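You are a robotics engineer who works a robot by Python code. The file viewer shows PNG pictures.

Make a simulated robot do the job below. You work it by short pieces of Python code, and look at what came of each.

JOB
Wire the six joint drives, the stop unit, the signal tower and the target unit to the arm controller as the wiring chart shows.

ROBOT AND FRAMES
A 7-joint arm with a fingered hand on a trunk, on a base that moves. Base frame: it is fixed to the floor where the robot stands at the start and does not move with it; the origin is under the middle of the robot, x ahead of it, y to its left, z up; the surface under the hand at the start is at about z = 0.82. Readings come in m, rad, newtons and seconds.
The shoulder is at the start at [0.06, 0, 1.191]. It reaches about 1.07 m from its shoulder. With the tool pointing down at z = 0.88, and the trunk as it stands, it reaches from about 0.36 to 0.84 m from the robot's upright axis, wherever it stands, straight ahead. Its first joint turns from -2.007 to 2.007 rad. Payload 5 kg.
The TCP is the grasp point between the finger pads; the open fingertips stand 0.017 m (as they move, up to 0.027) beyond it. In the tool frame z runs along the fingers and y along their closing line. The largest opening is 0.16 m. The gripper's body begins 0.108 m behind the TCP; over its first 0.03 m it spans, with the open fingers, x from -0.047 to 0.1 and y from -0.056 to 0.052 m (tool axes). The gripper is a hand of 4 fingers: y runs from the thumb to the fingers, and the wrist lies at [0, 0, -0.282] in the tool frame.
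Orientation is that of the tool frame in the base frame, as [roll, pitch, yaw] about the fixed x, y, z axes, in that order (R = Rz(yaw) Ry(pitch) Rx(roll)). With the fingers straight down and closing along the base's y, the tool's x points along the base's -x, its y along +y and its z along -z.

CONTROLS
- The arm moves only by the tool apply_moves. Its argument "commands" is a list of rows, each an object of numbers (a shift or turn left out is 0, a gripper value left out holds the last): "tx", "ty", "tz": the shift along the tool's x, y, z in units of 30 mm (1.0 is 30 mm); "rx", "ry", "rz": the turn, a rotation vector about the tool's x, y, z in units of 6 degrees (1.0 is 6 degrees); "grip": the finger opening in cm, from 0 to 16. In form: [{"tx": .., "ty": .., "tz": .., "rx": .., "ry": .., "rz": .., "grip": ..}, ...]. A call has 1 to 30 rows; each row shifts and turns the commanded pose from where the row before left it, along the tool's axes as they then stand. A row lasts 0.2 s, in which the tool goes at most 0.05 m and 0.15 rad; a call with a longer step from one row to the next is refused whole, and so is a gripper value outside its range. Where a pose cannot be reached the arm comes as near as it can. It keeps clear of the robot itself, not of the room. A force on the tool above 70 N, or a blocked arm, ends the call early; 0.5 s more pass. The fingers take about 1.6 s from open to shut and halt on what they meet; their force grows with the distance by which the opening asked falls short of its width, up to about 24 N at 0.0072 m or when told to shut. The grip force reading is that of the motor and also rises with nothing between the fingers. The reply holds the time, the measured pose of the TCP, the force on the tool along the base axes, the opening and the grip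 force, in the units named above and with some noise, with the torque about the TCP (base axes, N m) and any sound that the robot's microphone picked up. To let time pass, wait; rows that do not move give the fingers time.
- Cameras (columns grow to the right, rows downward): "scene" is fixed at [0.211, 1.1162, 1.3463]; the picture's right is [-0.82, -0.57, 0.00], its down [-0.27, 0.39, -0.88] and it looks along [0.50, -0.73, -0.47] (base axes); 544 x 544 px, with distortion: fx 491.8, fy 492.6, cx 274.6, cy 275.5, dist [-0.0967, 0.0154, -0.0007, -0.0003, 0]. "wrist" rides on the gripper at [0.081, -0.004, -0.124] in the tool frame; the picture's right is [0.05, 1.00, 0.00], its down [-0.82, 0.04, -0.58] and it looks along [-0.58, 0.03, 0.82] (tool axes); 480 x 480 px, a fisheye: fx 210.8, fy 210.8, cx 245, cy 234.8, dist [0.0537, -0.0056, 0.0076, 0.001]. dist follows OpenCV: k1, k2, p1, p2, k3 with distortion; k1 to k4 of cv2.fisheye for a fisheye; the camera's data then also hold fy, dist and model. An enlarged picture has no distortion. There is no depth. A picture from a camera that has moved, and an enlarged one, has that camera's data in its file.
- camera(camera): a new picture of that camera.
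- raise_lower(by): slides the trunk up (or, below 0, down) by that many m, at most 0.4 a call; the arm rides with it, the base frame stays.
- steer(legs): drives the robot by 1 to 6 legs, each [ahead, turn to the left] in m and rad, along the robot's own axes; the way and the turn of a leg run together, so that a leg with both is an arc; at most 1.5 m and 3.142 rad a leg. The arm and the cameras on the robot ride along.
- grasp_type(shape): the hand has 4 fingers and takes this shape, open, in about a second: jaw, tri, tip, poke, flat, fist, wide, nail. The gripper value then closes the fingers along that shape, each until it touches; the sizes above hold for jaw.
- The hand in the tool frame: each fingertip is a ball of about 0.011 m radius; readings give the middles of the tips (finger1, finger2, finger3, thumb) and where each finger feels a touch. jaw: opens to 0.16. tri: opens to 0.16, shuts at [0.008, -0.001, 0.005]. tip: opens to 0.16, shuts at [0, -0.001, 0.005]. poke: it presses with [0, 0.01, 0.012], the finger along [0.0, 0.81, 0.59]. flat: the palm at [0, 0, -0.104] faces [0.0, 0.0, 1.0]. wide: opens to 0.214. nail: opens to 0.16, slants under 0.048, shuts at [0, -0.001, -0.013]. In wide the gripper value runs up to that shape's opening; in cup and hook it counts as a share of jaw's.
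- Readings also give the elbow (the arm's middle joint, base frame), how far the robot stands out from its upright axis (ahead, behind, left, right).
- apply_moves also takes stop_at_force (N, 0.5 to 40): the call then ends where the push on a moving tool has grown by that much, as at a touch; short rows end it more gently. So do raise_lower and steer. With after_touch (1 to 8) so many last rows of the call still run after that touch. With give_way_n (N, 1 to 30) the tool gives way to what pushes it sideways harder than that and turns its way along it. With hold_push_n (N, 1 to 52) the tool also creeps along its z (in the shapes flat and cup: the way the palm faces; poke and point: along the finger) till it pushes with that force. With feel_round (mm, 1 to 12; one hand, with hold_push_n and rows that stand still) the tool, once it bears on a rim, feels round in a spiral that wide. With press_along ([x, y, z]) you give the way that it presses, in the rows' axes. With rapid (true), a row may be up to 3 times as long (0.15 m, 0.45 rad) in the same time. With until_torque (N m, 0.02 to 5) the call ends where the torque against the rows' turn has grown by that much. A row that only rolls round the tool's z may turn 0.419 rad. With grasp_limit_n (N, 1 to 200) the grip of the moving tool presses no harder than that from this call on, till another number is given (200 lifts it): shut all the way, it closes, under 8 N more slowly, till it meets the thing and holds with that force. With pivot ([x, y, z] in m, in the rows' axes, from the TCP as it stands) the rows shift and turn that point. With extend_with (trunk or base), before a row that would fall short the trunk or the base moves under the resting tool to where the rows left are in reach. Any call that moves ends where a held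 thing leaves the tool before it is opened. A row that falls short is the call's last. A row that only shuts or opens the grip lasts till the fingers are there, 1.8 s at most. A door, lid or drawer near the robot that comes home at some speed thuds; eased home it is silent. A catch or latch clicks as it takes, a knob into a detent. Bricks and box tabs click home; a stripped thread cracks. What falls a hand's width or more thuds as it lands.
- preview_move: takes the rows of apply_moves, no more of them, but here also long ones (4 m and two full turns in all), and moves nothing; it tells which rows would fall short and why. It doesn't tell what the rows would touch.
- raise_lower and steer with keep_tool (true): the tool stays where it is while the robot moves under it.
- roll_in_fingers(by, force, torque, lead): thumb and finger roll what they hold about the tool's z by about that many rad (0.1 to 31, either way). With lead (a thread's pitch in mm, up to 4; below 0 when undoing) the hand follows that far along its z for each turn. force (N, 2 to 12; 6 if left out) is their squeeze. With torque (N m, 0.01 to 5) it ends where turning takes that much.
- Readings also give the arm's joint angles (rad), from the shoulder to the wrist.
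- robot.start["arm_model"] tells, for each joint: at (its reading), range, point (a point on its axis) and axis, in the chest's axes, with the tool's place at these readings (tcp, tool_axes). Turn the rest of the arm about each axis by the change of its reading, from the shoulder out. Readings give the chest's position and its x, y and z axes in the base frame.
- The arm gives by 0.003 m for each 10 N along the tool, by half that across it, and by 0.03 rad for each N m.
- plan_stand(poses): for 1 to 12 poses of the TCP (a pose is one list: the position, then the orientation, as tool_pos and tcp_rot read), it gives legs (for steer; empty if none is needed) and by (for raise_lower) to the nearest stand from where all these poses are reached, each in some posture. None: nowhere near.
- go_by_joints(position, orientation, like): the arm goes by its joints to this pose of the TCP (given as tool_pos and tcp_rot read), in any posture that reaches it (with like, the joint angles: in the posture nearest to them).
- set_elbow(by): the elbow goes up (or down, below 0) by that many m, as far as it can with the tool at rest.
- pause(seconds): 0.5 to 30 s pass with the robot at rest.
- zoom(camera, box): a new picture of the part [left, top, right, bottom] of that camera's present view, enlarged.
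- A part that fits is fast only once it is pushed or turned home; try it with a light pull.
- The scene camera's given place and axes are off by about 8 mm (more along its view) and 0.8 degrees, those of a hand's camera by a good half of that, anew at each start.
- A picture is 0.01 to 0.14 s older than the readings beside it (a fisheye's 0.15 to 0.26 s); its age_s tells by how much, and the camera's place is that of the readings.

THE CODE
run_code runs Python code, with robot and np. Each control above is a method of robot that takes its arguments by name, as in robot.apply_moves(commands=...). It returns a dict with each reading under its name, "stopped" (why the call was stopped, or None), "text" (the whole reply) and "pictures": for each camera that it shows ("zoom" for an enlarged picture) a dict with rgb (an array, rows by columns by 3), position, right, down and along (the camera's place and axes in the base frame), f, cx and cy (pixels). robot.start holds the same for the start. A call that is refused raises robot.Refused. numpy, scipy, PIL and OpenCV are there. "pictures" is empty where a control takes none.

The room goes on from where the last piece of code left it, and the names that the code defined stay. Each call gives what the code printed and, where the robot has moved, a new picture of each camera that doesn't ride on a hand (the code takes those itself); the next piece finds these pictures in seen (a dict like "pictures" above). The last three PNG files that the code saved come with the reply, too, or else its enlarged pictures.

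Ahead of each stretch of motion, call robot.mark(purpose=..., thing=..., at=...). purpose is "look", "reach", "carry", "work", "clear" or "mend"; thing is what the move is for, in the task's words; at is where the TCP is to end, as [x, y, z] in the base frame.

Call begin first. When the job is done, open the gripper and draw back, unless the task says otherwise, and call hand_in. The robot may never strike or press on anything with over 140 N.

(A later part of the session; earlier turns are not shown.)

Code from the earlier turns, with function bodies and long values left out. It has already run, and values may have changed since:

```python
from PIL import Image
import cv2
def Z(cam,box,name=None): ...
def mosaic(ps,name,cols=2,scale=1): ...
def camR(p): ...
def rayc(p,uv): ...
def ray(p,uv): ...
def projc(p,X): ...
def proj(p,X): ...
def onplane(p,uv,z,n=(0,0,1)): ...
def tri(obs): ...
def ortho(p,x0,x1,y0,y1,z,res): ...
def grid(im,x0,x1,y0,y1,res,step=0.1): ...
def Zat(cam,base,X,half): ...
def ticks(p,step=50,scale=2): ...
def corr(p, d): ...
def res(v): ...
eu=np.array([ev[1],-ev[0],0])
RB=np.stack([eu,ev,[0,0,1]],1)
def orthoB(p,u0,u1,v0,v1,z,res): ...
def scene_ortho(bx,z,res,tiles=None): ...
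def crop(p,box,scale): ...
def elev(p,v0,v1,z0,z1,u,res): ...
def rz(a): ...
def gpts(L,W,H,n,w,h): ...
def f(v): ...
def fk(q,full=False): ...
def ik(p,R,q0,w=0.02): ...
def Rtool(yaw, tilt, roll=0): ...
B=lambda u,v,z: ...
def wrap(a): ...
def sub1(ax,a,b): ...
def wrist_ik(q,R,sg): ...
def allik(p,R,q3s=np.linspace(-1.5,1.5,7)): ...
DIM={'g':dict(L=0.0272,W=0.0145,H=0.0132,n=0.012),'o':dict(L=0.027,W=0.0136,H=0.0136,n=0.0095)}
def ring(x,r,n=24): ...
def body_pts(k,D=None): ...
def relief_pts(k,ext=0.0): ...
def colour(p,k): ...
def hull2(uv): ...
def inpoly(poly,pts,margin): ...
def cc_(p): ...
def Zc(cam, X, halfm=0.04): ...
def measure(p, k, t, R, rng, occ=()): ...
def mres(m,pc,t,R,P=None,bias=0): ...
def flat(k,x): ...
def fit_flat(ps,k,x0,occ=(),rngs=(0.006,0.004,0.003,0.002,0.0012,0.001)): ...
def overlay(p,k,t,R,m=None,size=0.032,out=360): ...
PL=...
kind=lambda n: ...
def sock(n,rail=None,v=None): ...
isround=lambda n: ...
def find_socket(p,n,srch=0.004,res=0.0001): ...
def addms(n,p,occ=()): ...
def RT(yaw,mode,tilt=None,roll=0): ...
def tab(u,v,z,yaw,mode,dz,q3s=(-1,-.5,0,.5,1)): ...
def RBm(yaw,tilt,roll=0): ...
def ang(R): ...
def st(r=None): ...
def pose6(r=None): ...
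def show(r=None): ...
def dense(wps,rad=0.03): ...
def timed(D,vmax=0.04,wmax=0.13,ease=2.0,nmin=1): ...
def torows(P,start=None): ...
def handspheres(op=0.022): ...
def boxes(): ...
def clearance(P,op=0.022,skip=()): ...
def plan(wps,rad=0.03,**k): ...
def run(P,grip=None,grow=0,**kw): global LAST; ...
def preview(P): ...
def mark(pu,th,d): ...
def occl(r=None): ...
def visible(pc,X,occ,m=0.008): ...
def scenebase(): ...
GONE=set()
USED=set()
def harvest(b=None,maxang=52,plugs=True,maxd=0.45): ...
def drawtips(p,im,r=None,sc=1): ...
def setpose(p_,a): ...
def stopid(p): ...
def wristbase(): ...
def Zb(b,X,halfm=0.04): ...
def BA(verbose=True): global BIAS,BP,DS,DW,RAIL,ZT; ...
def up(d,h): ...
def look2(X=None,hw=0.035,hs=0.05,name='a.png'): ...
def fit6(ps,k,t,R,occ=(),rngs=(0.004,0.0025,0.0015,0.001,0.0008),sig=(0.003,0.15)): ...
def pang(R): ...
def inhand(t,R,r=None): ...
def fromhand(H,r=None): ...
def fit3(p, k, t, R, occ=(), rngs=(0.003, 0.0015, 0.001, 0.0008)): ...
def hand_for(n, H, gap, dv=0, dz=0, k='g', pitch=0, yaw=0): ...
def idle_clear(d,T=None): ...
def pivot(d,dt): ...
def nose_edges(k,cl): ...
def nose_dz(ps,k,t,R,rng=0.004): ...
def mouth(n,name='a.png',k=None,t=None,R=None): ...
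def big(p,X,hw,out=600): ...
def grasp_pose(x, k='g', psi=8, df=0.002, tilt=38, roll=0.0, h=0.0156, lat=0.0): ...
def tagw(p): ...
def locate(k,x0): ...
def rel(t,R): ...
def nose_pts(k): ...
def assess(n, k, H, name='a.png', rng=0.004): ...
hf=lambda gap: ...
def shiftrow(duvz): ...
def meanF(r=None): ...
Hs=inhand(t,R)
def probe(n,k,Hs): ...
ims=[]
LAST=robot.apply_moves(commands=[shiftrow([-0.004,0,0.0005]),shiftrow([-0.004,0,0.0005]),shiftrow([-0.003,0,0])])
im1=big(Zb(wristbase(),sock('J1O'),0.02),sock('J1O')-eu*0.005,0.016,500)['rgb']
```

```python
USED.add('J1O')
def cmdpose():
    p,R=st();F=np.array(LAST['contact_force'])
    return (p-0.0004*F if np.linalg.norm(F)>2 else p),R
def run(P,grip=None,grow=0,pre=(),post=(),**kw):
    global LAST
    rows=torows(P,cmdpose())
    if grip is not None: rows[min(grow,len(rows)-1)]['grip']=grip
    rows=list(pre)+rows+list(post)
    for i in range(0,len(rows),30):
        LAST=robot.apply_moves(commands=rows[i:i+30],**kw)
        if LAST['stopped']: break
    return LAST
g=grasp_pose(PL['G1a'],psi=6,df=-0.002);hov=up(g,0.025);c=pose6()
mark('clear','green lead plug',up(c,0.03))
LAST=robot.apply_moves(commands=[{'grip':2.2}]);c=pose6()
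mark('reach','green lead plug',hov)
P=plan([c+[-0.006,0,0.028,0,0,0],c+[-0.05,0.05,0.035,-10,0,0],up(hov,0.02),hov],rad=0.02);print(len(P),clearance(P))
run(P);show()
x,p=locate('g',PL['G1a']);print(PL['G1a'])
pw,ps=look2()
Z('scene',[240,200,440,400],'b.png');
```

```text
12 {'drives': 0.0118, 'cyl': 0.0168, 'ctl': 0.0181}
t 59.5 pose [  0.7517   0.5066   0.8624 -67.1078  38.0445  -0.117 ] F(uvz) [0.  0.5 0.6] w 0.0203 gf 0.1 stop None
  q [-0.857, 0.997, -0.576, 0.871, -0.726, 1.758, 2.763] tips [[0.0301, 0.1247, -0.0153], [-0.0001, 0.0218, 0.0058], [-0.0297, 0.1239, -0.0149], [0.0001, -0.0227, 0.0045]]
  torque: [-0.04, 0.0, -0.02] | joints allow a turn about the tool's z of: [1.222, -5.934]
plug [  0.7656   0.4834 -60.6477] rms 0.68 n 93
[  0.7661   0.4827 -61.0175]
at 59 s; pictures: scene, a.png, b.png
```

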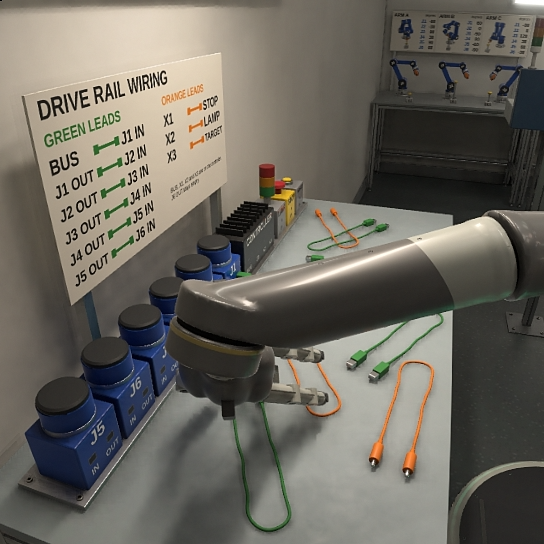

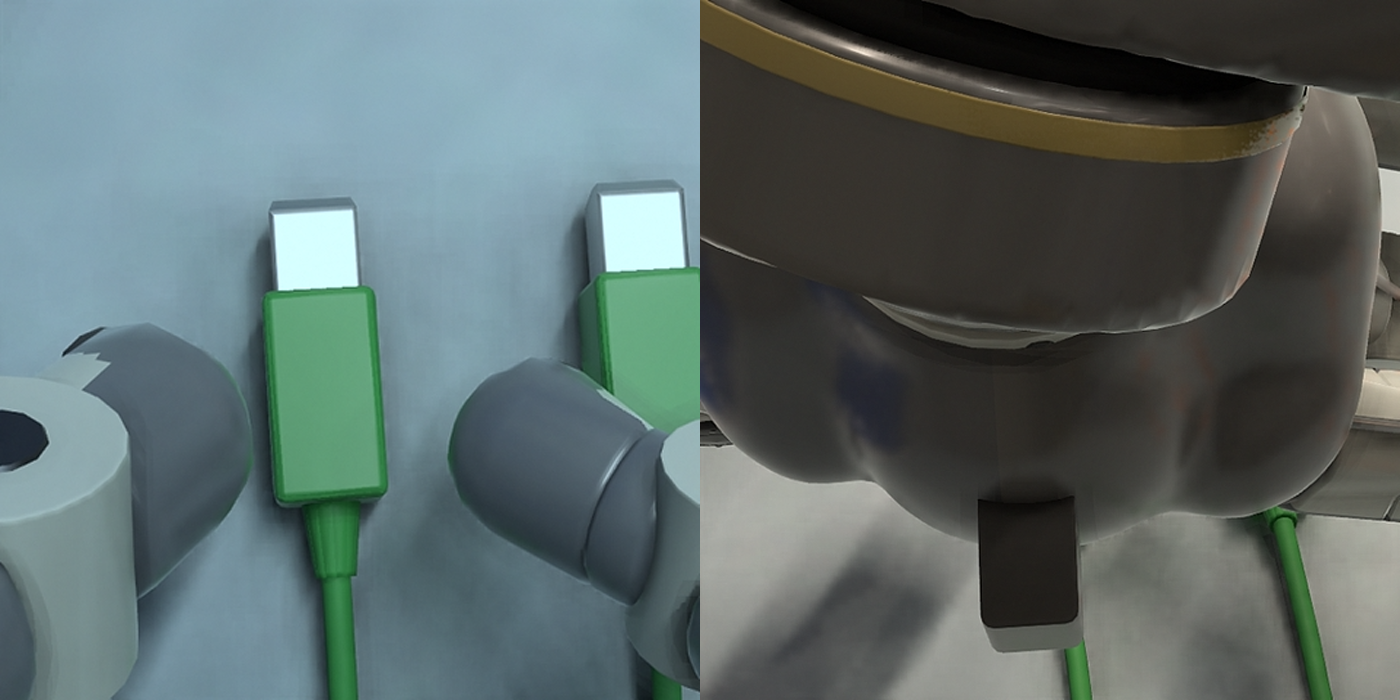

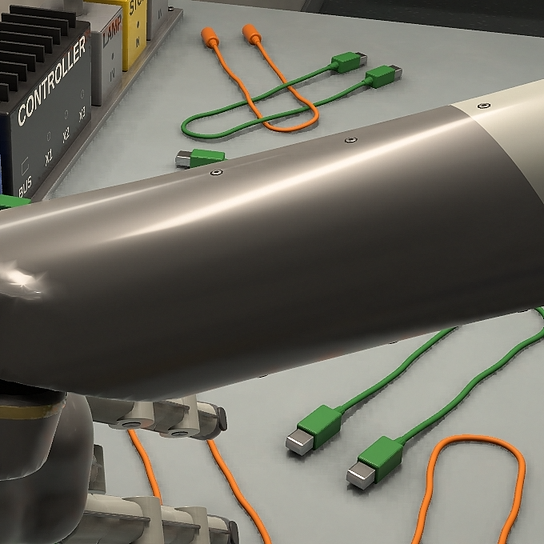

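```python
NAME={'g':'green lead plug','o':'orange lead plug'}
LABEL=dict(BUS='controller BUS',X1='controller X1',X2='controller X2',X3='controller X3',LAMP='LAMP IN',STOP='STOP IN',TGT='TARGET IN')
lab=lambda n:LABEL.get(n) or n[:2]+(' IN' if n[2]=='I' else ' OUT')
def descend(k,x,psi=8,df=-0.0005,purpose='reach',**kw):
    g=grasp_pose(x,k,psi=psi,df=df,**kw)
    P=np.r_[plan([up(g,0.013),up(g,0.004)],rad=0.005,vmax=0.005,ease=1),[up(g,h) for h in np.arange(0.0028,-0.0041,-0.0012)]]
    mark(purpose,NAME[k],g);run(P,stop_at_force=3.0)
    touch=[l for l in LAST['text'].split('\n') if l.startswith('touch')]
    print('down: dz %.1f'%((pose6()[2]-g[2])*1e3),bool(LAST['stopped']),touch);return g
def close(k,x,psi=8,df=-0.0005,press=0.003,**kw):
    global LAST
    x,p=locate(k,x);rel(*flat(k,x));g=grasp_pose(x,k,psi=psi,df=df,**kw);c=pose6()
    dxy=g[:2]-c[:2];print('  xy error',(dxy*1e3).round(1))
    assert np.linalg.norm(dxy)<0.003 and abs(c[2]-g[2])<0.004
    LAST=robot.apply_moves(commands=[shiftrow([dxy[0],dxy[1],-press]),{'grip':0}])
    x,p=locate(k,x);t,R=flat(k,x);rel(t,R);print('  w',LAST['gripper_width'],'gf',LAST['grip_force'],'F',meanF().round(1))
    return x,inhand(t,R)
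def carry(n,k,H,via=(),gap=0.024,lift=0.03,vmax=0.03,purpose='carry'):
    c=pose6();d=hand_for(n,H,gap,k=k);d0=hand_for(n,H,gap+0.025,k=k)
    P1=[up(c,h) for h in(0.004,0.011)]
    P=np.r_[P1,timed(dense([P1[-1],up(c,lift+0.015)]+list(via)+[d0,d],0.025),vmax=vmax,wmax=0.11)]
    cl=clearance(P[2:],0.01);print('carry rows',len(P),cl);assert min([1]+[v for q,v in cl.items() if q!='table'])>0.002
    pv=preview(P);assert 'every row is in reach' in pv,pv
    mark(purpose,NAME[k]+' to '+lab(n),d);run(P);show()
g=descend('g',x)
x,H0=close('g',x);GONE.add('G1a')
look2(name='b.png')
carry('J5O','g',H0)
t,R,dz,ds=assess('J5O','g',H0)
```

```text
down: dz 1.3 True []
plug [  0.7656   0.483  -60.648 ] rms 0.98 n 95
  finger [-28.8 -21.2   8.7] thumb [-23.3  24.7  10.2] psi 7.7
  xy error [-0.1 -0.9]
plug [  0.7655   0.4835 -64.0058] rms 0.61 n 61
  finger [-27.  -14.3   8.4] thumb [-25.1  17.1   9.7] psi 4.5
  w 0.0081 gf 24.7 F [-0.8  0.7  7.7]
carry rows 16 {}
t 67.8 pose [ 0.8074  0.6461  0.8789 -4.7957 37.8731 -0.2982] F(uvz) [-0.5 -0.2 -0.3] w 0.0087 gf 10.9 stop None
  q [-0.812, 0.794, -0.284, 1.117, -0.602, 0.929, 2.3] tips [[0.0296, 0.0929, 0.0056], [0.0001, 0.0127, 0.006], [-0.0298, 0.0928, 0.0048], [-0.0001, -0.0186, 0.0046]]
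  torque: [0.01, 0.02, 0.01] | touch: [-, [-0.0004, 0.0042, 0.006], -, [-0.0014, -0.0102, 0.0075]] | joints allow a turn about the tool's z of: [1.571, -5.411]
code16:18: RuntimeWarning: Mean of empty slice.
  w=f[b+i-ib:b+i+ib+1,a+j-ia:a+j+ia+1];w=w-w.mean((0,1));return (w*w[::-1,::-1]).sum(),(w*w).sum()
numpy/_core/_methods.py:136: RuntimeWarning: invalid value encountered in divide
  ret = um.true_divide(
code16:21: RuntimeWarning: invalid value encountered in divide
  best=max(((np.divide(*sc(i,j)),i,j) for i in range(max(-s,i0-3),min(s,i0+3)+1) for j in range(max(-s,j0-3),min(s,j0+3)+1)))
front [-22.3  -2.3  -0.1] ang [-0.4 -0.1  0. ] n 61 | socket [nan  1.  4.] | scene dz 1.4 [ 59.  11. 151.] [1.1 1.6 1.5]
  finger [-26.6 -13.7   8.9] thumb [-25.2  17.6   9.7] psi 4.4
at 68 s; pictures: scene, b.png, a.png
```

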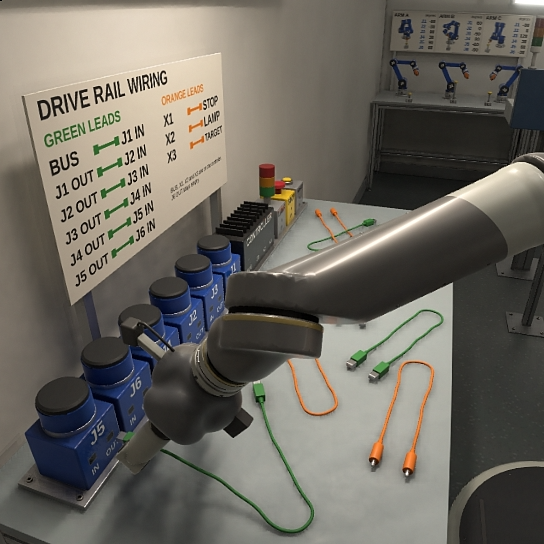

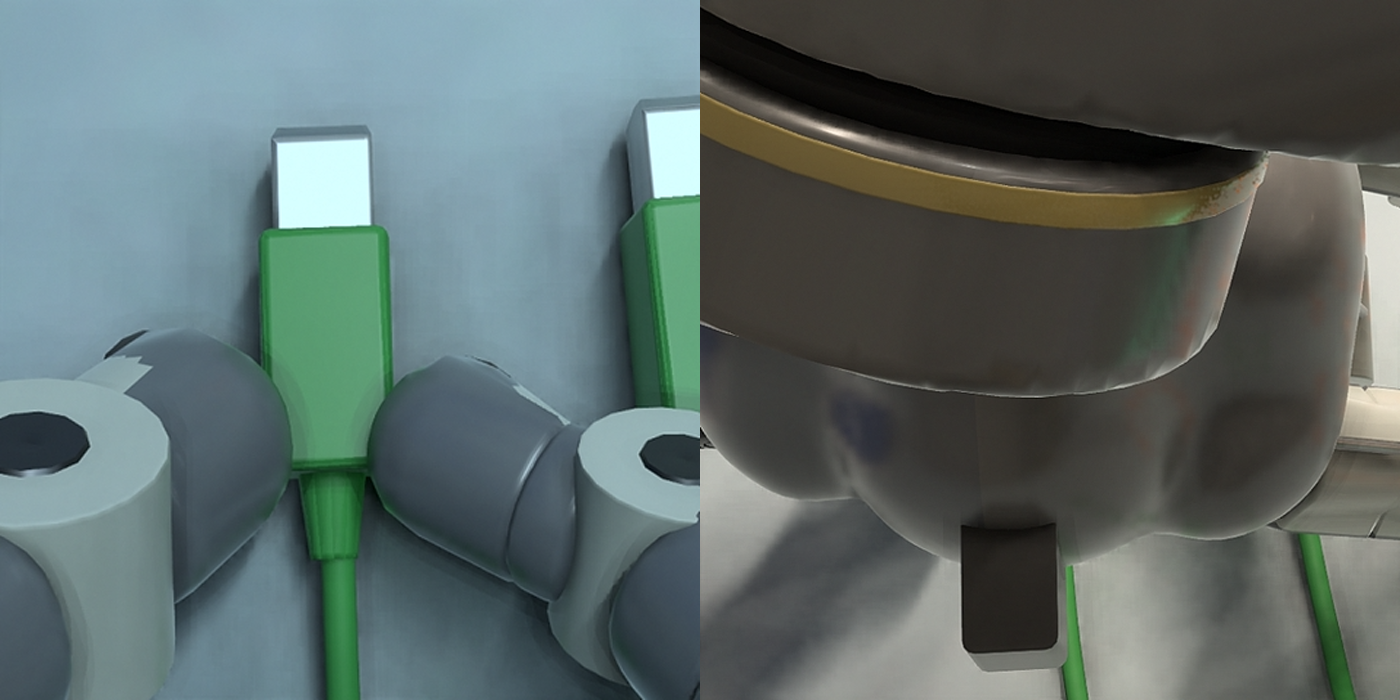

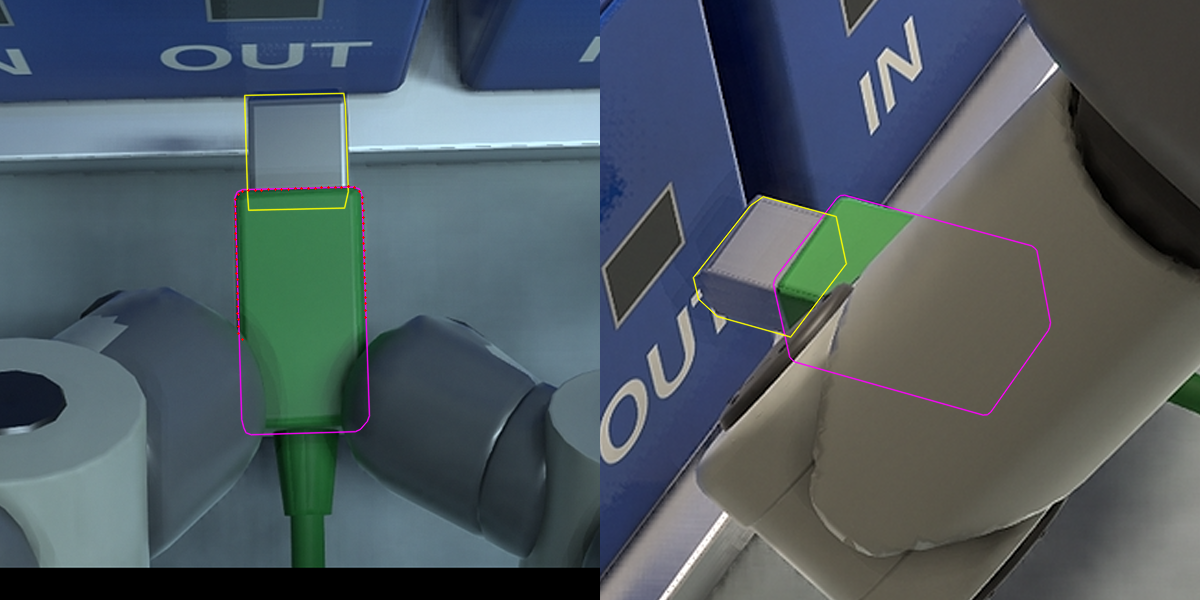

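```python
def find_socket(p,n,srch=0.004,res=0.0001,sz=None):
    pc=cc_(p);c=RB.T@sock(n);rd=isround(n);hw,hh=(0.0055,0.0055) if rd else (0.009,0.0068);sz=sz or srch
    a=int((hw+srch)/res);b=int((hh+sz)/res)
    ZZ,VV=np.meshgrid(c[2]-np.arange(-b,b+1)*res,c[1]-np.arange(-a,a+1)*res,indexing='ij')
    uv=proj(pc,np.c_[np.full(ZZ.size,c[0]),VV.ravel(),ZZ.ravel()]@RB.T).reshape(ZZ.shape+(2,)).astype(np.float32)
    im=cv2.remap(p['rgb'],uv[...,0],uv[...,1],cv2.INTER_CUBIC,borderMode=cv2.BORDER_REPLICATE);f=im.astype(np.float32)
    ia,ib=int(hw/res),int(hh/res);yy,xx=np.mgrid[-ib:ib+1,-ia:ia+1]*res
    if rd: rr=np.hypot(xx,yy);inner=rr<0.00315;outer=rr<0.0039
    else: inner=(abs(xx)<.00655)&(abs(yy)<.00445);outer=(abs(xx)<.00715)&(abs(yy)<.0052)
    bl=lambda m:cv2.GaussianBlur(m.astype(np.float32),(0,0),sigmaX=1.5,sigmaY=4)
    Bs=np.stack([bl(inner).ravel(),bl(outer&~inner).ravel()],1);Bs-=Bs.mean(0);Q,_=np.linalg.qr(Bs)
    num=0;den=0;N=inner.size;one=np.ones(inner.shape,np.float32)
    for ch in range(3):
        g=cv2.GaussianBlur(f[...,ch],(0,0),1.5);g=g-g.mean()
        for j in range(2): num=num+cv2.matchTemplate(g,Q[:,j].reshape(inner.shape).astype(np.float32),cv2.TM_CCORR)**2
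        den=den+cv2.matchTemplate(g*g,one,cv2.TM_CCORR)-cv2.matchTemplate(g,one,cv2.TM_CCORR)**2/N
    q=num/(den+N*3*1.0);i,j=np.unravel_index(np.argmax(q),q.shape);qq=float(np.sqrt(q[i,j]));i+=ib-b;j+=ia-a
    im=im.copy();cv2.drawMarker(im,(a+j,b+i),(255,0,255),0,14,1)
    return dict(p=p,n=n,uv=uv[b+i,a+j].astype(float),q=qq,dv=-j*res,dz=-i*res,im=im)
def assess(n,k,H,name='a.png',rng=0.004,qmin=0.6):
    wb=wristbase();sb=scenebase();t,R=fromhand(H)
    pw=Zb(wb,t-R[:,0]*0.006,0.036);t,R,m=fit3(pw,k,t,R,occl())
    pso=Zb(wb,sock(n),0.02);o=find_socket(pso,n,0.004,sz=0.011);S=sock(n).copy()
    if o['q']>qmin:
        dr=RB.T@ray(cc_(pso),o['uv'])[0];S=S+RB@[o['dz']*dr[0]/-dr[2],o['dv']+o['dz']*dr[1]/-dr[2],0]
    ts=t-S+sock(n)
    ps=Zb(sb,t);dz,sc,each=nose_dz(ps,k,ts,R,rng)
    print('front',((RB.T@(t-S))*1e3).round(1),'ang',pang(R).round(1),'n',len(m['I']),'| socket',np.round([o['q'],o['dv']*1e3,o['dz']*1e3],2),'| scene dz %.1f'%(dz*1e3),sc.round(0),(each*1e3).round(1));rel(t,R)
    si=cv2.resize(o['im'],None,fx=500/o['im'].shape[0],fy=500/o['im'].shape[0])
    mosaic([overlay(pw,k,t,R,m,size=0.036,out=500),overlay(ps,k,ts+[0,0,dz],R,size=0.036,out=500),si],name,cols=3)
    return t,R,dz,RB.T@(S-sock(n))
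t,R,dz,ds=assess('J5O','g',H0)
```

```text
front [-24.1  -3.   -0.1] ang [-0.4 -0.1  0. ] n 61 | socket [0.87 0.7  4.6 ] | scene dz 0.5 [ 59.  11. 129.] [0.1 0.7 0.5]
  finger [-26.6 -13.7   8.9] thumb [-25.2  17.6   9.7] psi 4.4
at 68 s; pictures: a.png
```

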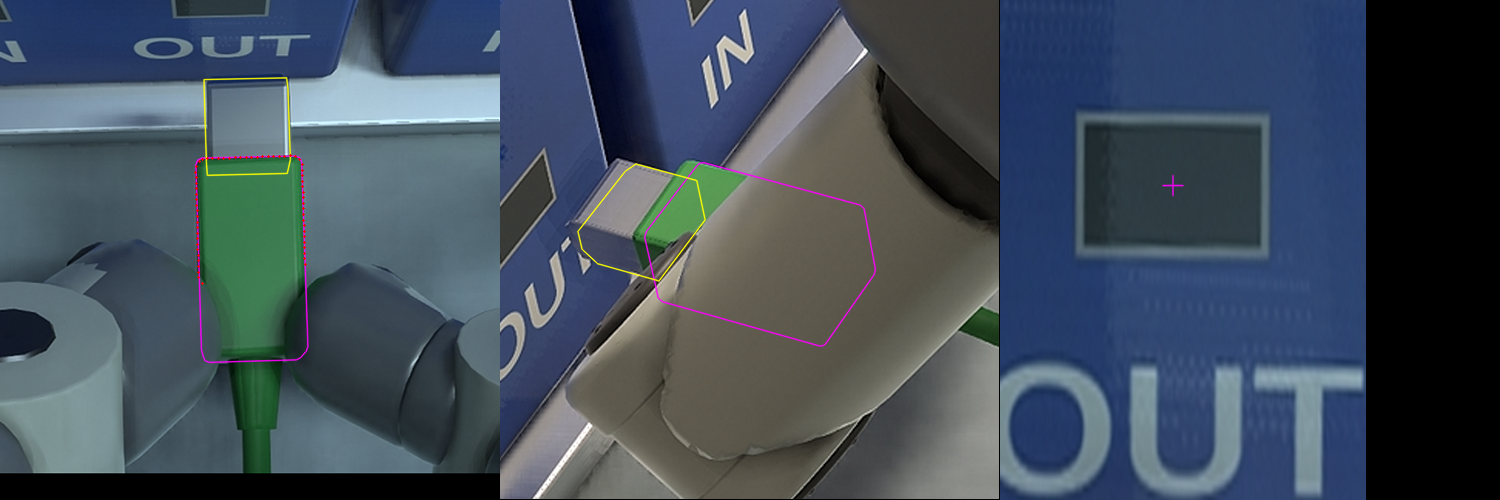

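```python
def touch_in(n,k,t,R,dz,ds,yaw=None,purpose='carry'):
    H=inhand(t+[0,0,dz],R)
    if yaw is None: yaw=float(np.clip((pang(R)[0]-pose6()[3])-6.0,-1.5,0))
    L=DIM[k]['n'];hf=lambda gap:hand_for(n,H,gap-ds[0],dv=ds[1],k=k,yaw=yaw)
    P=np.r_[plan([hf(L+0.006),hf(L+0.002)],vmax=0.004,rad=0.003,ease=1),[hf(g) for g in np.arange(L+0.0008,L-0.0075,-0.0012)]]
    mark(purpose,NAME[k]+' to '+lab(n),hf(L-0.0025));run(P,stop_at_force=4.0)
    Hs=inhand(*fit3(Zb(wristbase(),fromhand(H)[0]-eu*0.006,0.036),k,*fromhand(H),occl())[:2]);probe(n,k,Hs);mouth(n,'b.png');return Hs
Hs=touch_in('J5O','g',t,R,0.0010,ds-[0.0008,0,0])
```

```text
[0.8183 0.6514 0.8777] F [-1.6 -1.2  0.3] gf 14.5 w 0.0092 slip [-0. -0.  0.] gap 11.6 ['torque: [-0.04, 0.0, -0.01]', 'touch: [-, [-0.0009, 0.0061, 0.0054], -, [-0.0014, -0.0085, 0.0068]]', "stopped in row 11: the force on the tool changed by as much as was asked; the commanded pose now lies on the row's line, as far along as the tool got"]
at 70 s; pictures: scene, b.png
```

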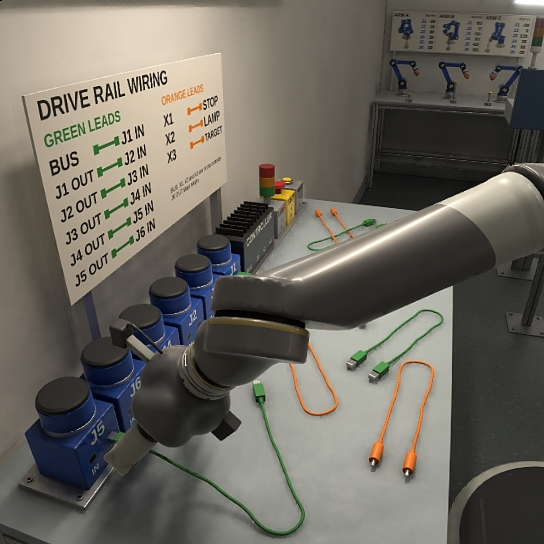

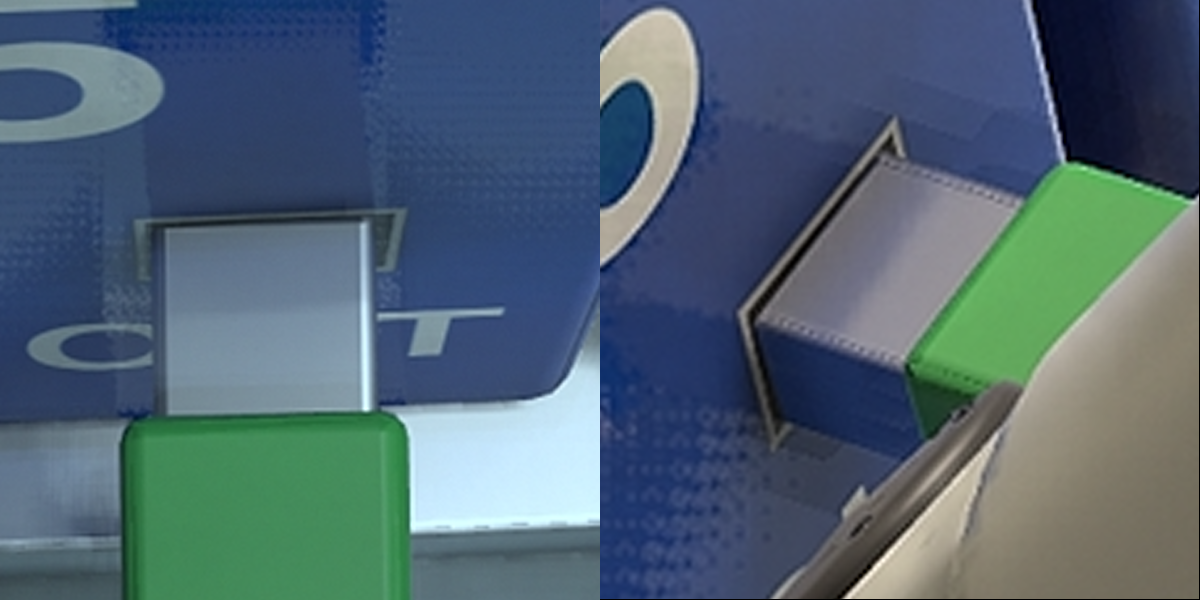

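```python
heard=lambda:[l for l in LAST['text'].split('\n') if l.startswith('heard')]
def push(n,k,Hs,dist=0.0175,dz=-0.002,dv=None,lim=21,rows=9):
    global LAST
    if dv is None: dv=float(np.clip(meanF()[1]*0.0003,-0.0006,0.0006))
    R_=[shiftrow([dist/rows,dv/3 if i<3 else 0,dz/min(5,rows) if i<5 else 0]) for i in range(rows)]
    mark('work',NAME[k]+' into '+lab(n),pose6()+[0.0095,0,0,0,0,0])
    LAST=robot.apply_moves(commands=R_,stop_at_force=lim);probe(n,k,Hs);mouth(n,'b.png');return heard()
print(push('J5O','g',Hs))
```

```text
[0.8275 0.6519 0.8781] F [-7.8 -0.4  3.1] gf 23.9 w 0.0093 slip [-0.9 -0.8  0. ] gap 3.4 ['torque: [0.03, -0.01, -0.01]', 'touch: [-, [0.0002, 0.0062, 0.0055], -, [-0.0004, -0.0087, 0.0061]]', "stopped in row 9: the force on the tool changed by as much as was asked; the commanded pose now lies on the row's line, as far along as the tool got"]
[]
at 73 s; pictures: scene, b.png
```

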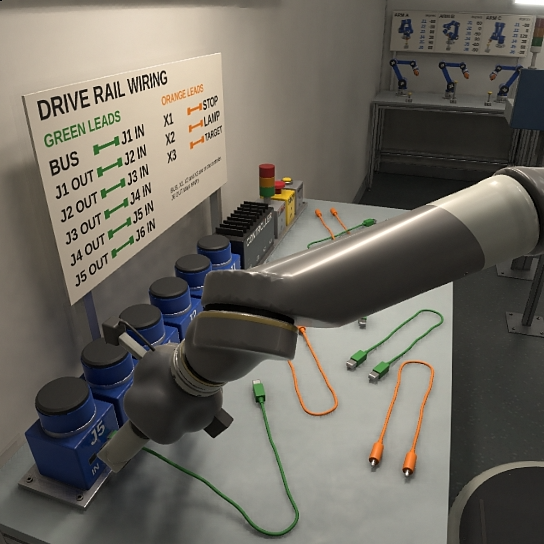

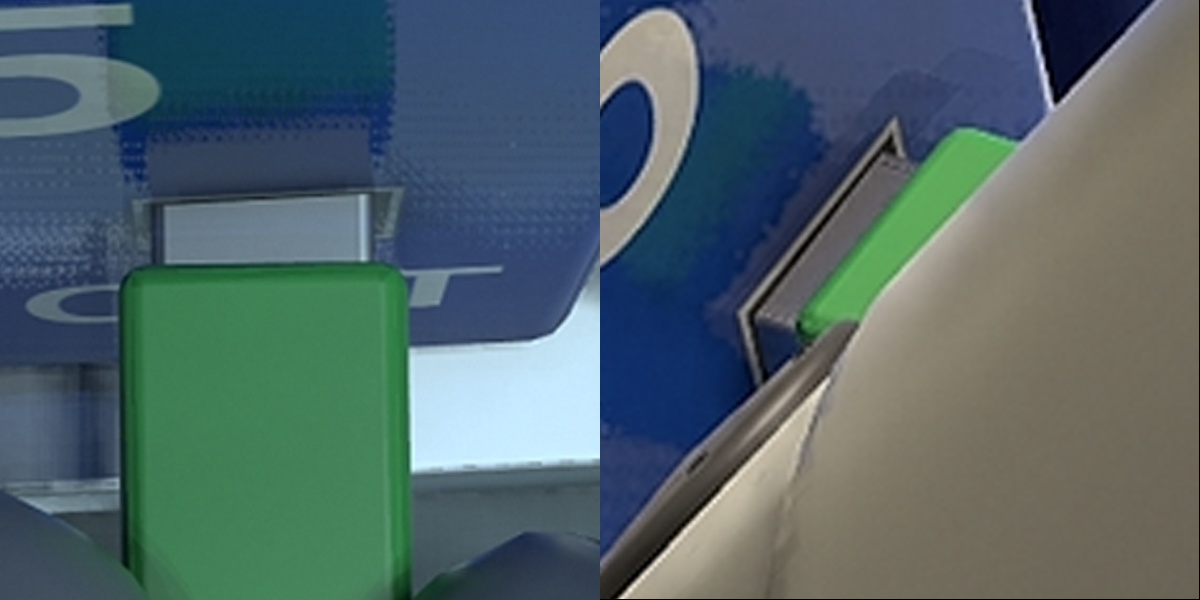

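```python
print(push('J5O','g',Hs,dist=0.0095,dz=0,dv=0,lim=19,rows=8))
```

```text
[0.8318 0.651  0.8783] F [-18.9  -2.    4.3] gf 24.1 w 0.0092 slip [-1.5 -0.9 -0. ] gap -0.3 ['torque: [-0.02, 0.1, 0.0]', 'touch: [-, [-0.0006, 0.0071, 0.0061], -, [-0.0009, -0.0087, 0.0066]]', 'heard: snap']
['heard: snap']
at 75 s; pictures: scene, b.png
```

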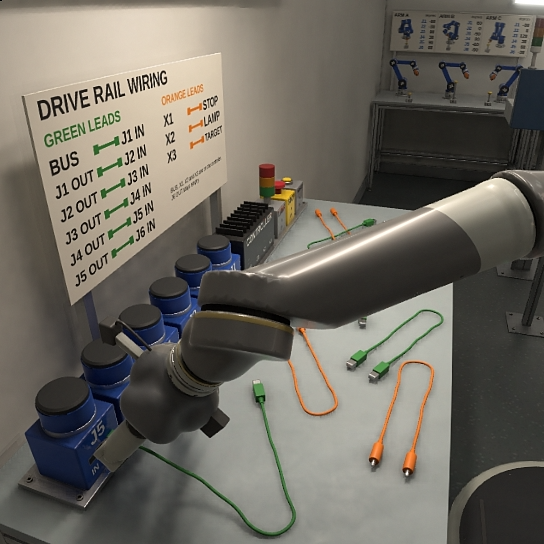

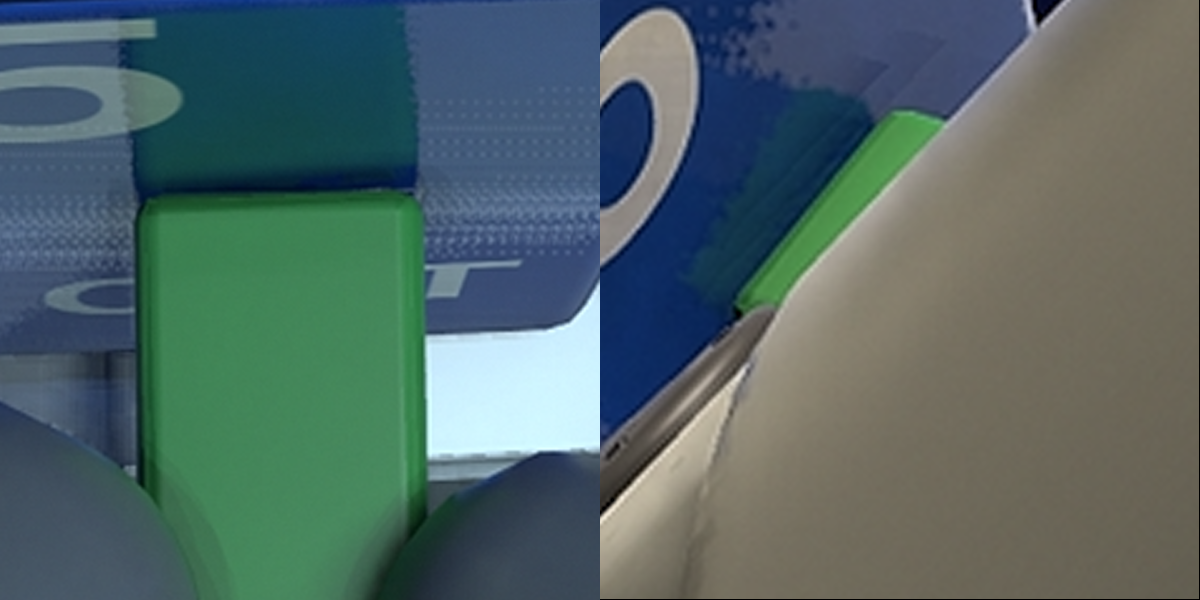

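```python
def release(n,k,Hs,op=2.2,pull=0.0012):
    global LAST
    F=meanF();b=F*np.array([0.00042,0.0002,0.0002]);b[0]-=pull
    mark('work',NAME[k]+', light pull',pose6())
    LAST=robot.apply_moves(commands=[shiftrow(b/2),shiftrow(b/2)]);probe(n,k,Hs);mouth(n,'b.png')
    mark('clear',NAME[k],up(pose6(),0.028));LAST=robot.apply_moves(commands=[{'grip':op}]);USED.add(n)
def scene_fit(n,x0=None,name=None):
    k=kind(n);x0=PL[n] if x0 is None else x0;t,R=flat(k,x0);p=Zb(scenebase(),t+R@[-.013,0,0])
    x,ms,e=fit_flat([p],k,x0);print(n,'scene',x,'rms %.2f'%e,len(ms[0]['I']),'of',ms[0]['ntot'],'was',np.array(PL[n]))
    if name: Image.fromarray(overlay(p,k,*flat(k,x),ms[0],out=500)).save(name)
    return x
def goto_plug(k,x,via=(),psi=8,df=-0.0005,grip=None,first=(-0.006,0,0.028),purpose='reach',hover=0.022,**kw):
    hov=up(grasp_pose(x,k,psi=psi,df=df,**kw),hover);c=pose6()
    P=plan([c+np.r_[first,0,0,0]]+list(via)+[up(hov,0.022),hov],rad=0.022);cl=clearance(P[1:]);print('reach rows',len(P),cl)
    assert min([1]+list(cl.values()))>0.001
    pv=preview(P);assert 'every row is in reach' in pv,pv
    mark(purpose,NAME[k],hov);run(P,grip=grip,grow=2);show()
    x,p=locate(k,x);return x
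PL['G1b']=scene_fit('G1b')
release('J5O','g',Hs)
c=pose6()
x=goto_plug('g',PL['G1b'],via=[c+[-0.05,-0.03,0.03,-15,0,0]])
look2();
```

```text
G1b scene [  0.7274   0.4613 -61.7938] rms 1.51 94 of 109 was [  0.7277   0.4613 -61.4582]
[0.8298 0.6492 0.8782] F [-0.4  3.2  1.3] gf 23.7 w 0.0089 slip [-0.9 -0.  -0. ] gap 1.0 ['torque: [0.07, 0.01, 0.09]', 'touch: [-, [0.0, 0.0064, 0.0059], -, [-0.0012, -0.0094, 0.0064]]']
reach rows 12 {}
t 80.0 pose [  0.7135   0.4858   0.8612 -69.6394  38.1019   0.162 ] F(uvz) [0.1 1.  0.1] w 0.0213 gf 0.0 stop None
  q [-0.953, 0.894, -0.641, 1.107, -0.667, 1.651, 2.864] tips [[0.0303, 0.1213, -0.0121], [0.0003, 0.0211, 0.0077], [-0.0306, 0.1248, -0.0154], [-0.0004, -0.0239, 0.0042]]
  torque: [0.03, 0.0, 0.03] | joints allow a turn about the tool's z of: [1.571, -5.934]
plug [  0.7266   0.4621 -60.534 ] rms 1.06 n 93
at 80 s; pictures: scene, b.png, a.png
```

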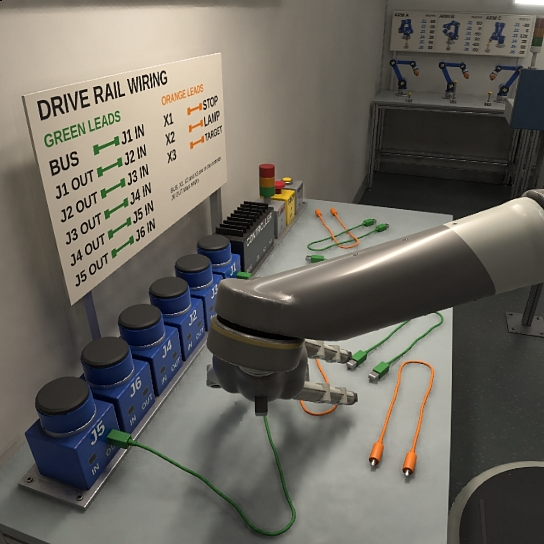

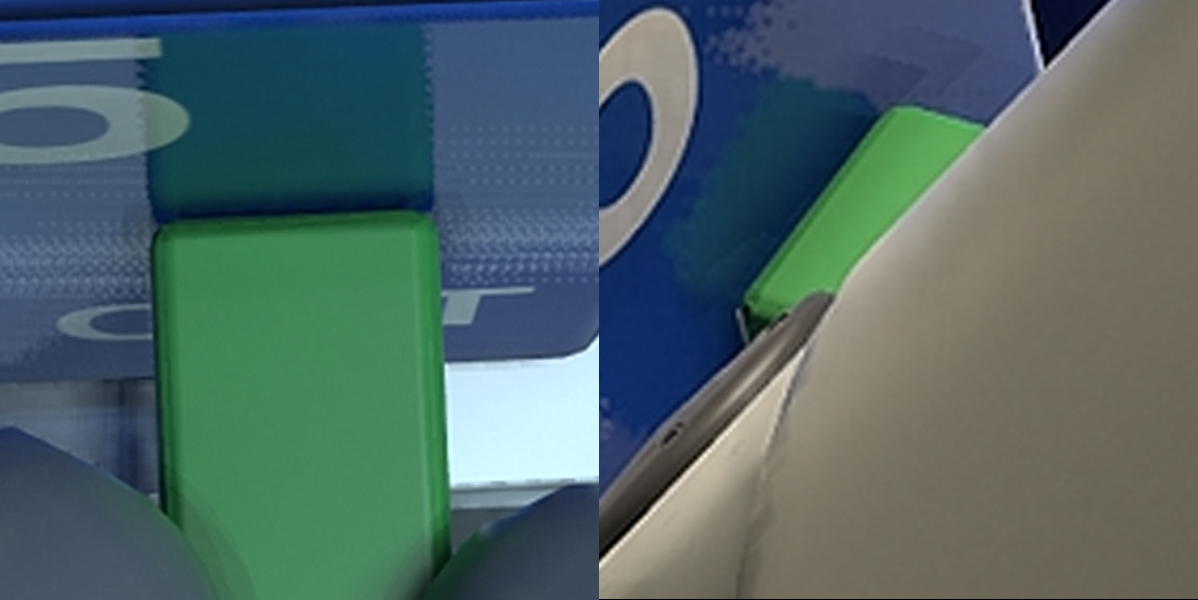

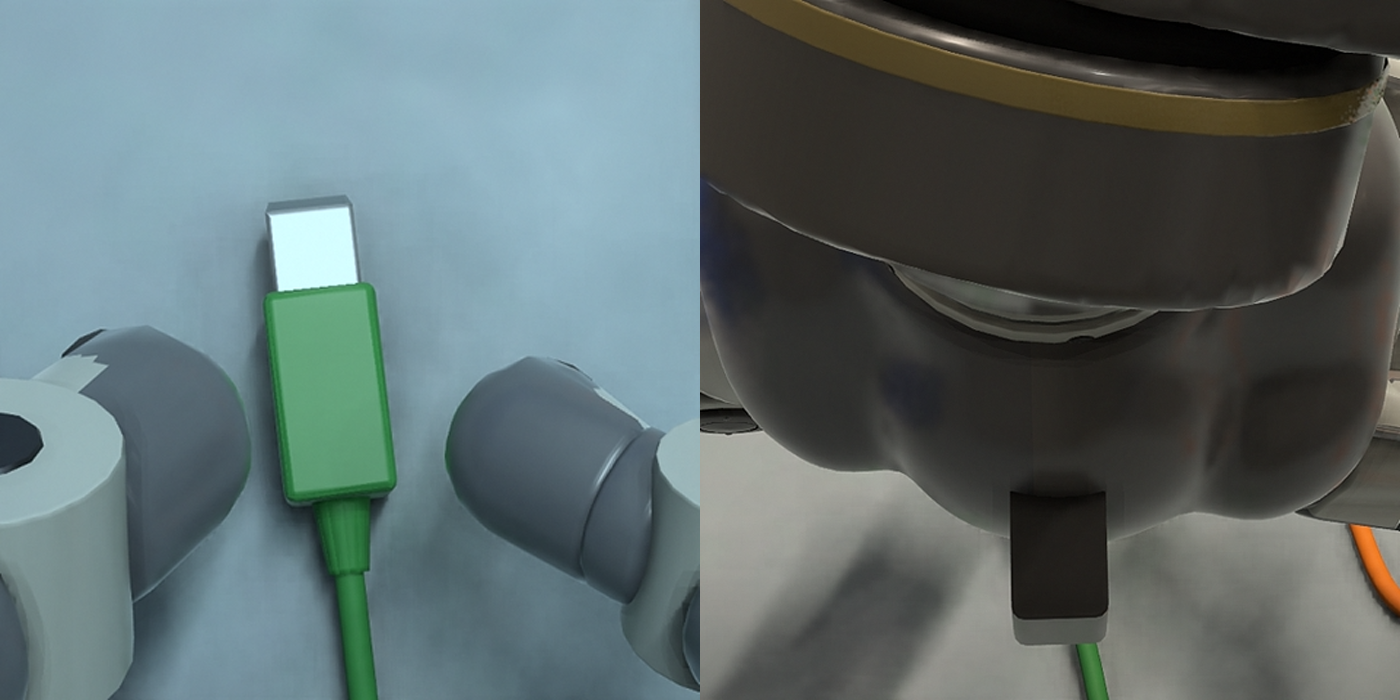

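```python
def seat_check(n,cams=('scene',),show_=True):
    k='o' if isround(n) else 'g';t=sock(n);R=RB.copy();ps=[Zb(scenebase() if c=='scene' else wristbase(),t-eu*0.014,0.03) for c in cams]
    t2,R2,ms,sd=fit6(ps,k,t,R,occl(),rngs=(0.003,0.002,0.001),sig=(np.array([.004,.0004,.0004]),np.array([.03,.05,.05])))
    print(n,'seat: front',((t2-t)@RB*1e3).round(1),'ang',pang(R2).round(1),'sd %.2f'%(sd[0]*1e3),[len(m['I']) for m in ms]);return overlay(ps[0],k,t,R,ms[0],out=360)
Image.fromarray(seat_check('J5O')).save('c.png')
CMD=None
def close(k,x,psi=8,df=-0.0005,press=0.003,**kw):
    global LAST,CMD
    x,p=locate(k,x);rel(*flat(k,x));g=grasp_pose(x,k,psi=psi,df=df,**kw);c=pose6()
    dxy=g[:2]-c[:2];print('  xy error',(dxy*1e3).round(1))
    assert np.linalg.norm(dxy)<0.003 and abs(c[2]-g[2])<0.004
    P0,R0_=st();CMD=(P0+RB@[dxy[0],dxy[1],-press],R0_)
    LAST=robot.apply_moves(commands=[shiftrow([dxy[0],dxy[1],-press]),{'grip':0}]);CMD=CMD+(LAST['clock'],)
    x,p=locate(k,x);t,R=flat(k,x);rel(t,R);print('  w',LAST['gripper_width'],'gf',LAST['grip_force'],'F',meanF().round(1))
    return x,inhand(t,R)
def cmdpose():
    if CMD is not None and CMD[2]==LAST['clock']: return CMD[:2]
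    p,R=st();F=np.array(LAST['contact_force'])
    return (p-0.0004*F if np.linalg.norm(F)>2 else p),R
g=descend('g',x)
x,H0=close('g',x);GONE.add('G1b')
carry('J6I','g',H0)
t,R,dz,ds=assess('J6I','g',H0)
```

```text
J5O seat: front [-0.2 -0.3 -0.1] ang [-0.8 -0.2 -5. ] sd 0.34 [102]
down: dz 1.7 True ['touch: [-, -, -, [-0.0079, -0.0253, 0.0189]]']
plug [  0.7269   0.4625 -60.6142] rms 1.09 n 96
  finger [-29.2 -20.1   7.8] thumb [-25.7  23.5  10.2] psi 8.2
  xy error [ 0.3 -2.7]
plug [  0.7272   0.4629 -64.8018] rms 0.74 n 63
  finger [-26.7 -14.6   8. ] thumb [-25.   17.3   8.8] psi 4.1
  w 0.0107 gf 24.7 F [0.  0.8 6. ]
carry rows 16 {}
t 88.0 pose [ 0.8046  0.5977  0.877  -3.9581 37.8156 -0.2531] F(uvz) [-0.   0.3  0.2] w 0.0101 gf 10.6 stop None
  q [-0.798, 0.703, -0.323, 1.292, -0.541, 0.798, 2.283] tips [[0.0299, 0.0933, 0.0051], [0.0001, 0.0134, 0.0066], [-0.0305, 0.0927, 0.005], [0.0006, -0.0195, 0.0042]]
  torque: [-0.01, 0.03, 0.01] | touch: [-, [-0.0001, 0.0052, 0.0067], -, [-0.0011, -0.0096, 0.0071]] | joints allow a turn about the tool's z of: [1.745, -5.585]
front [-25.6  -0.8  -1.1] ang [0.1 0.  0. ] n 61 | socket [ 0.93  0.9  -0.7 ] | scene dz -0.3 [49. 54. 94.] [-0.7 -0.2 -0.3]
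  finger [-25.3 -15.1   7.6] thumb [-24.1  17.8   9.6] psi 4.1
at 88 s; pictures: scene, c.png, a.png
```

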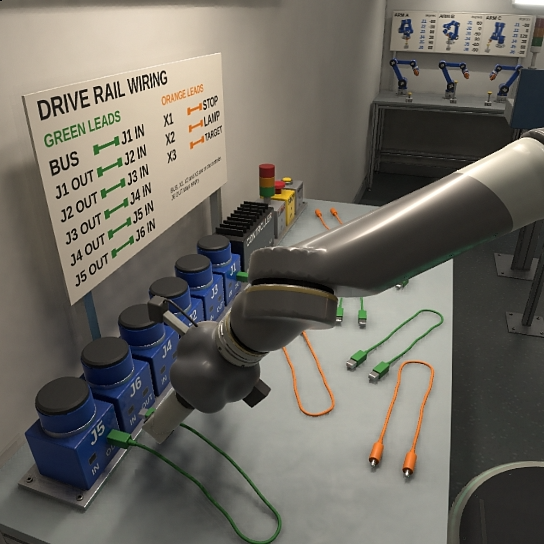

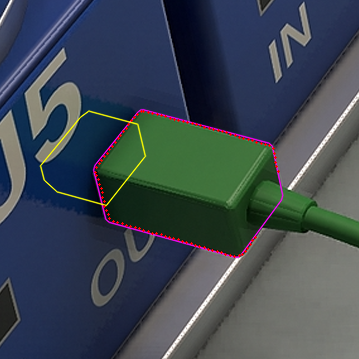

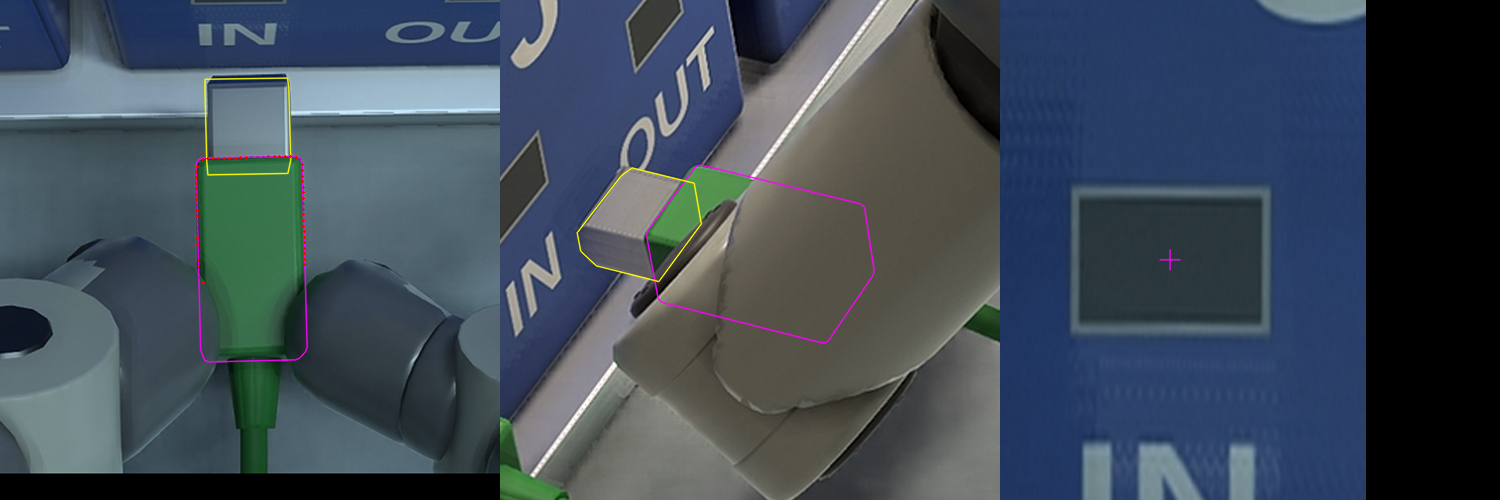

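```python
Hs=touch_in('J6I','g',t,R,dz,ds)
```

```text
[0.8208 0.6006 0.8804] F [-1.8 -0.3 -0.1] gf 15.5 w 0.0102 slip [-0. -0.  0.] gap 9.8 ['torque: [0.0, 0.01, -0.03]', 'touch: [-, [-0.0007, 0.0053, 0.0057], -, [-0.0014, -0.0102, 0.0061]]', "stopped in row 9: the force on the tool changed by as much as was asked; the commanded pose now lies on the row's line, as far along as the tool got"]
at 90 s; pictures: scene, b.png
```

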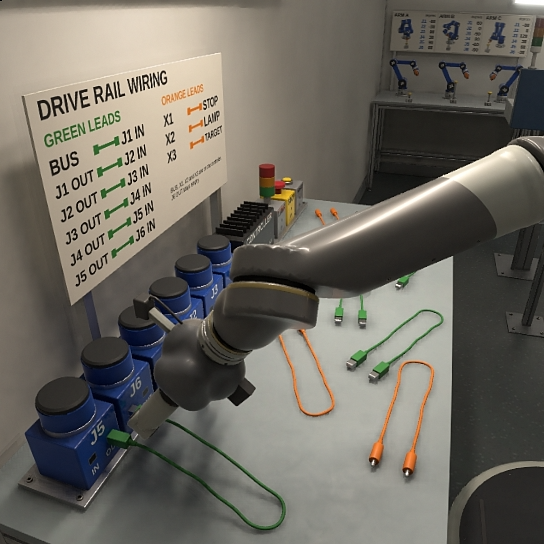

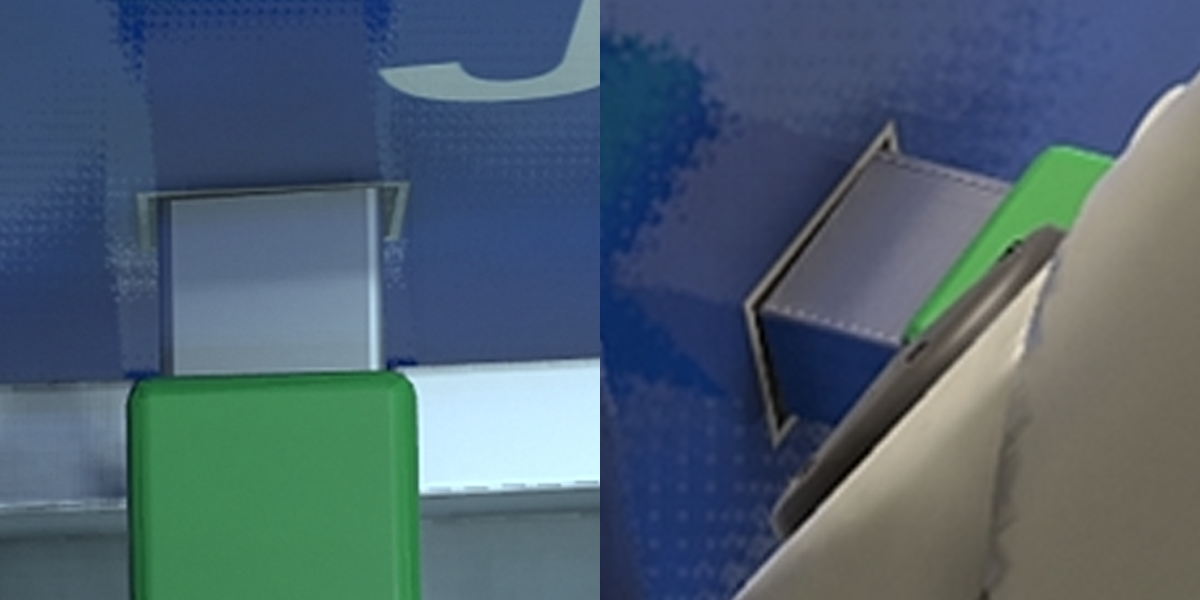

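```python
print(push('J6I','g',Hs,dist=0.0195,dz=-0.0018,lim=27,rows=13))
```

```text
[0.8317 0.5999 0.8798] F [-21.6  -2.7   1.5] gf 24.1 w 0.0109 slip [-1.3 -0.8  0. ] gap 0.4 ['torque: [0.0, 0.08, -0.06]', 'touch: [[0.0382, 0.0944, 0.0099], [-0.0009, 0.0062, 0.0064], -, [-0.001, -0.0089, 0.0058]]', 'heard: snap']
['heard: snap']
at 93 s; pictures: scene, b.png
```

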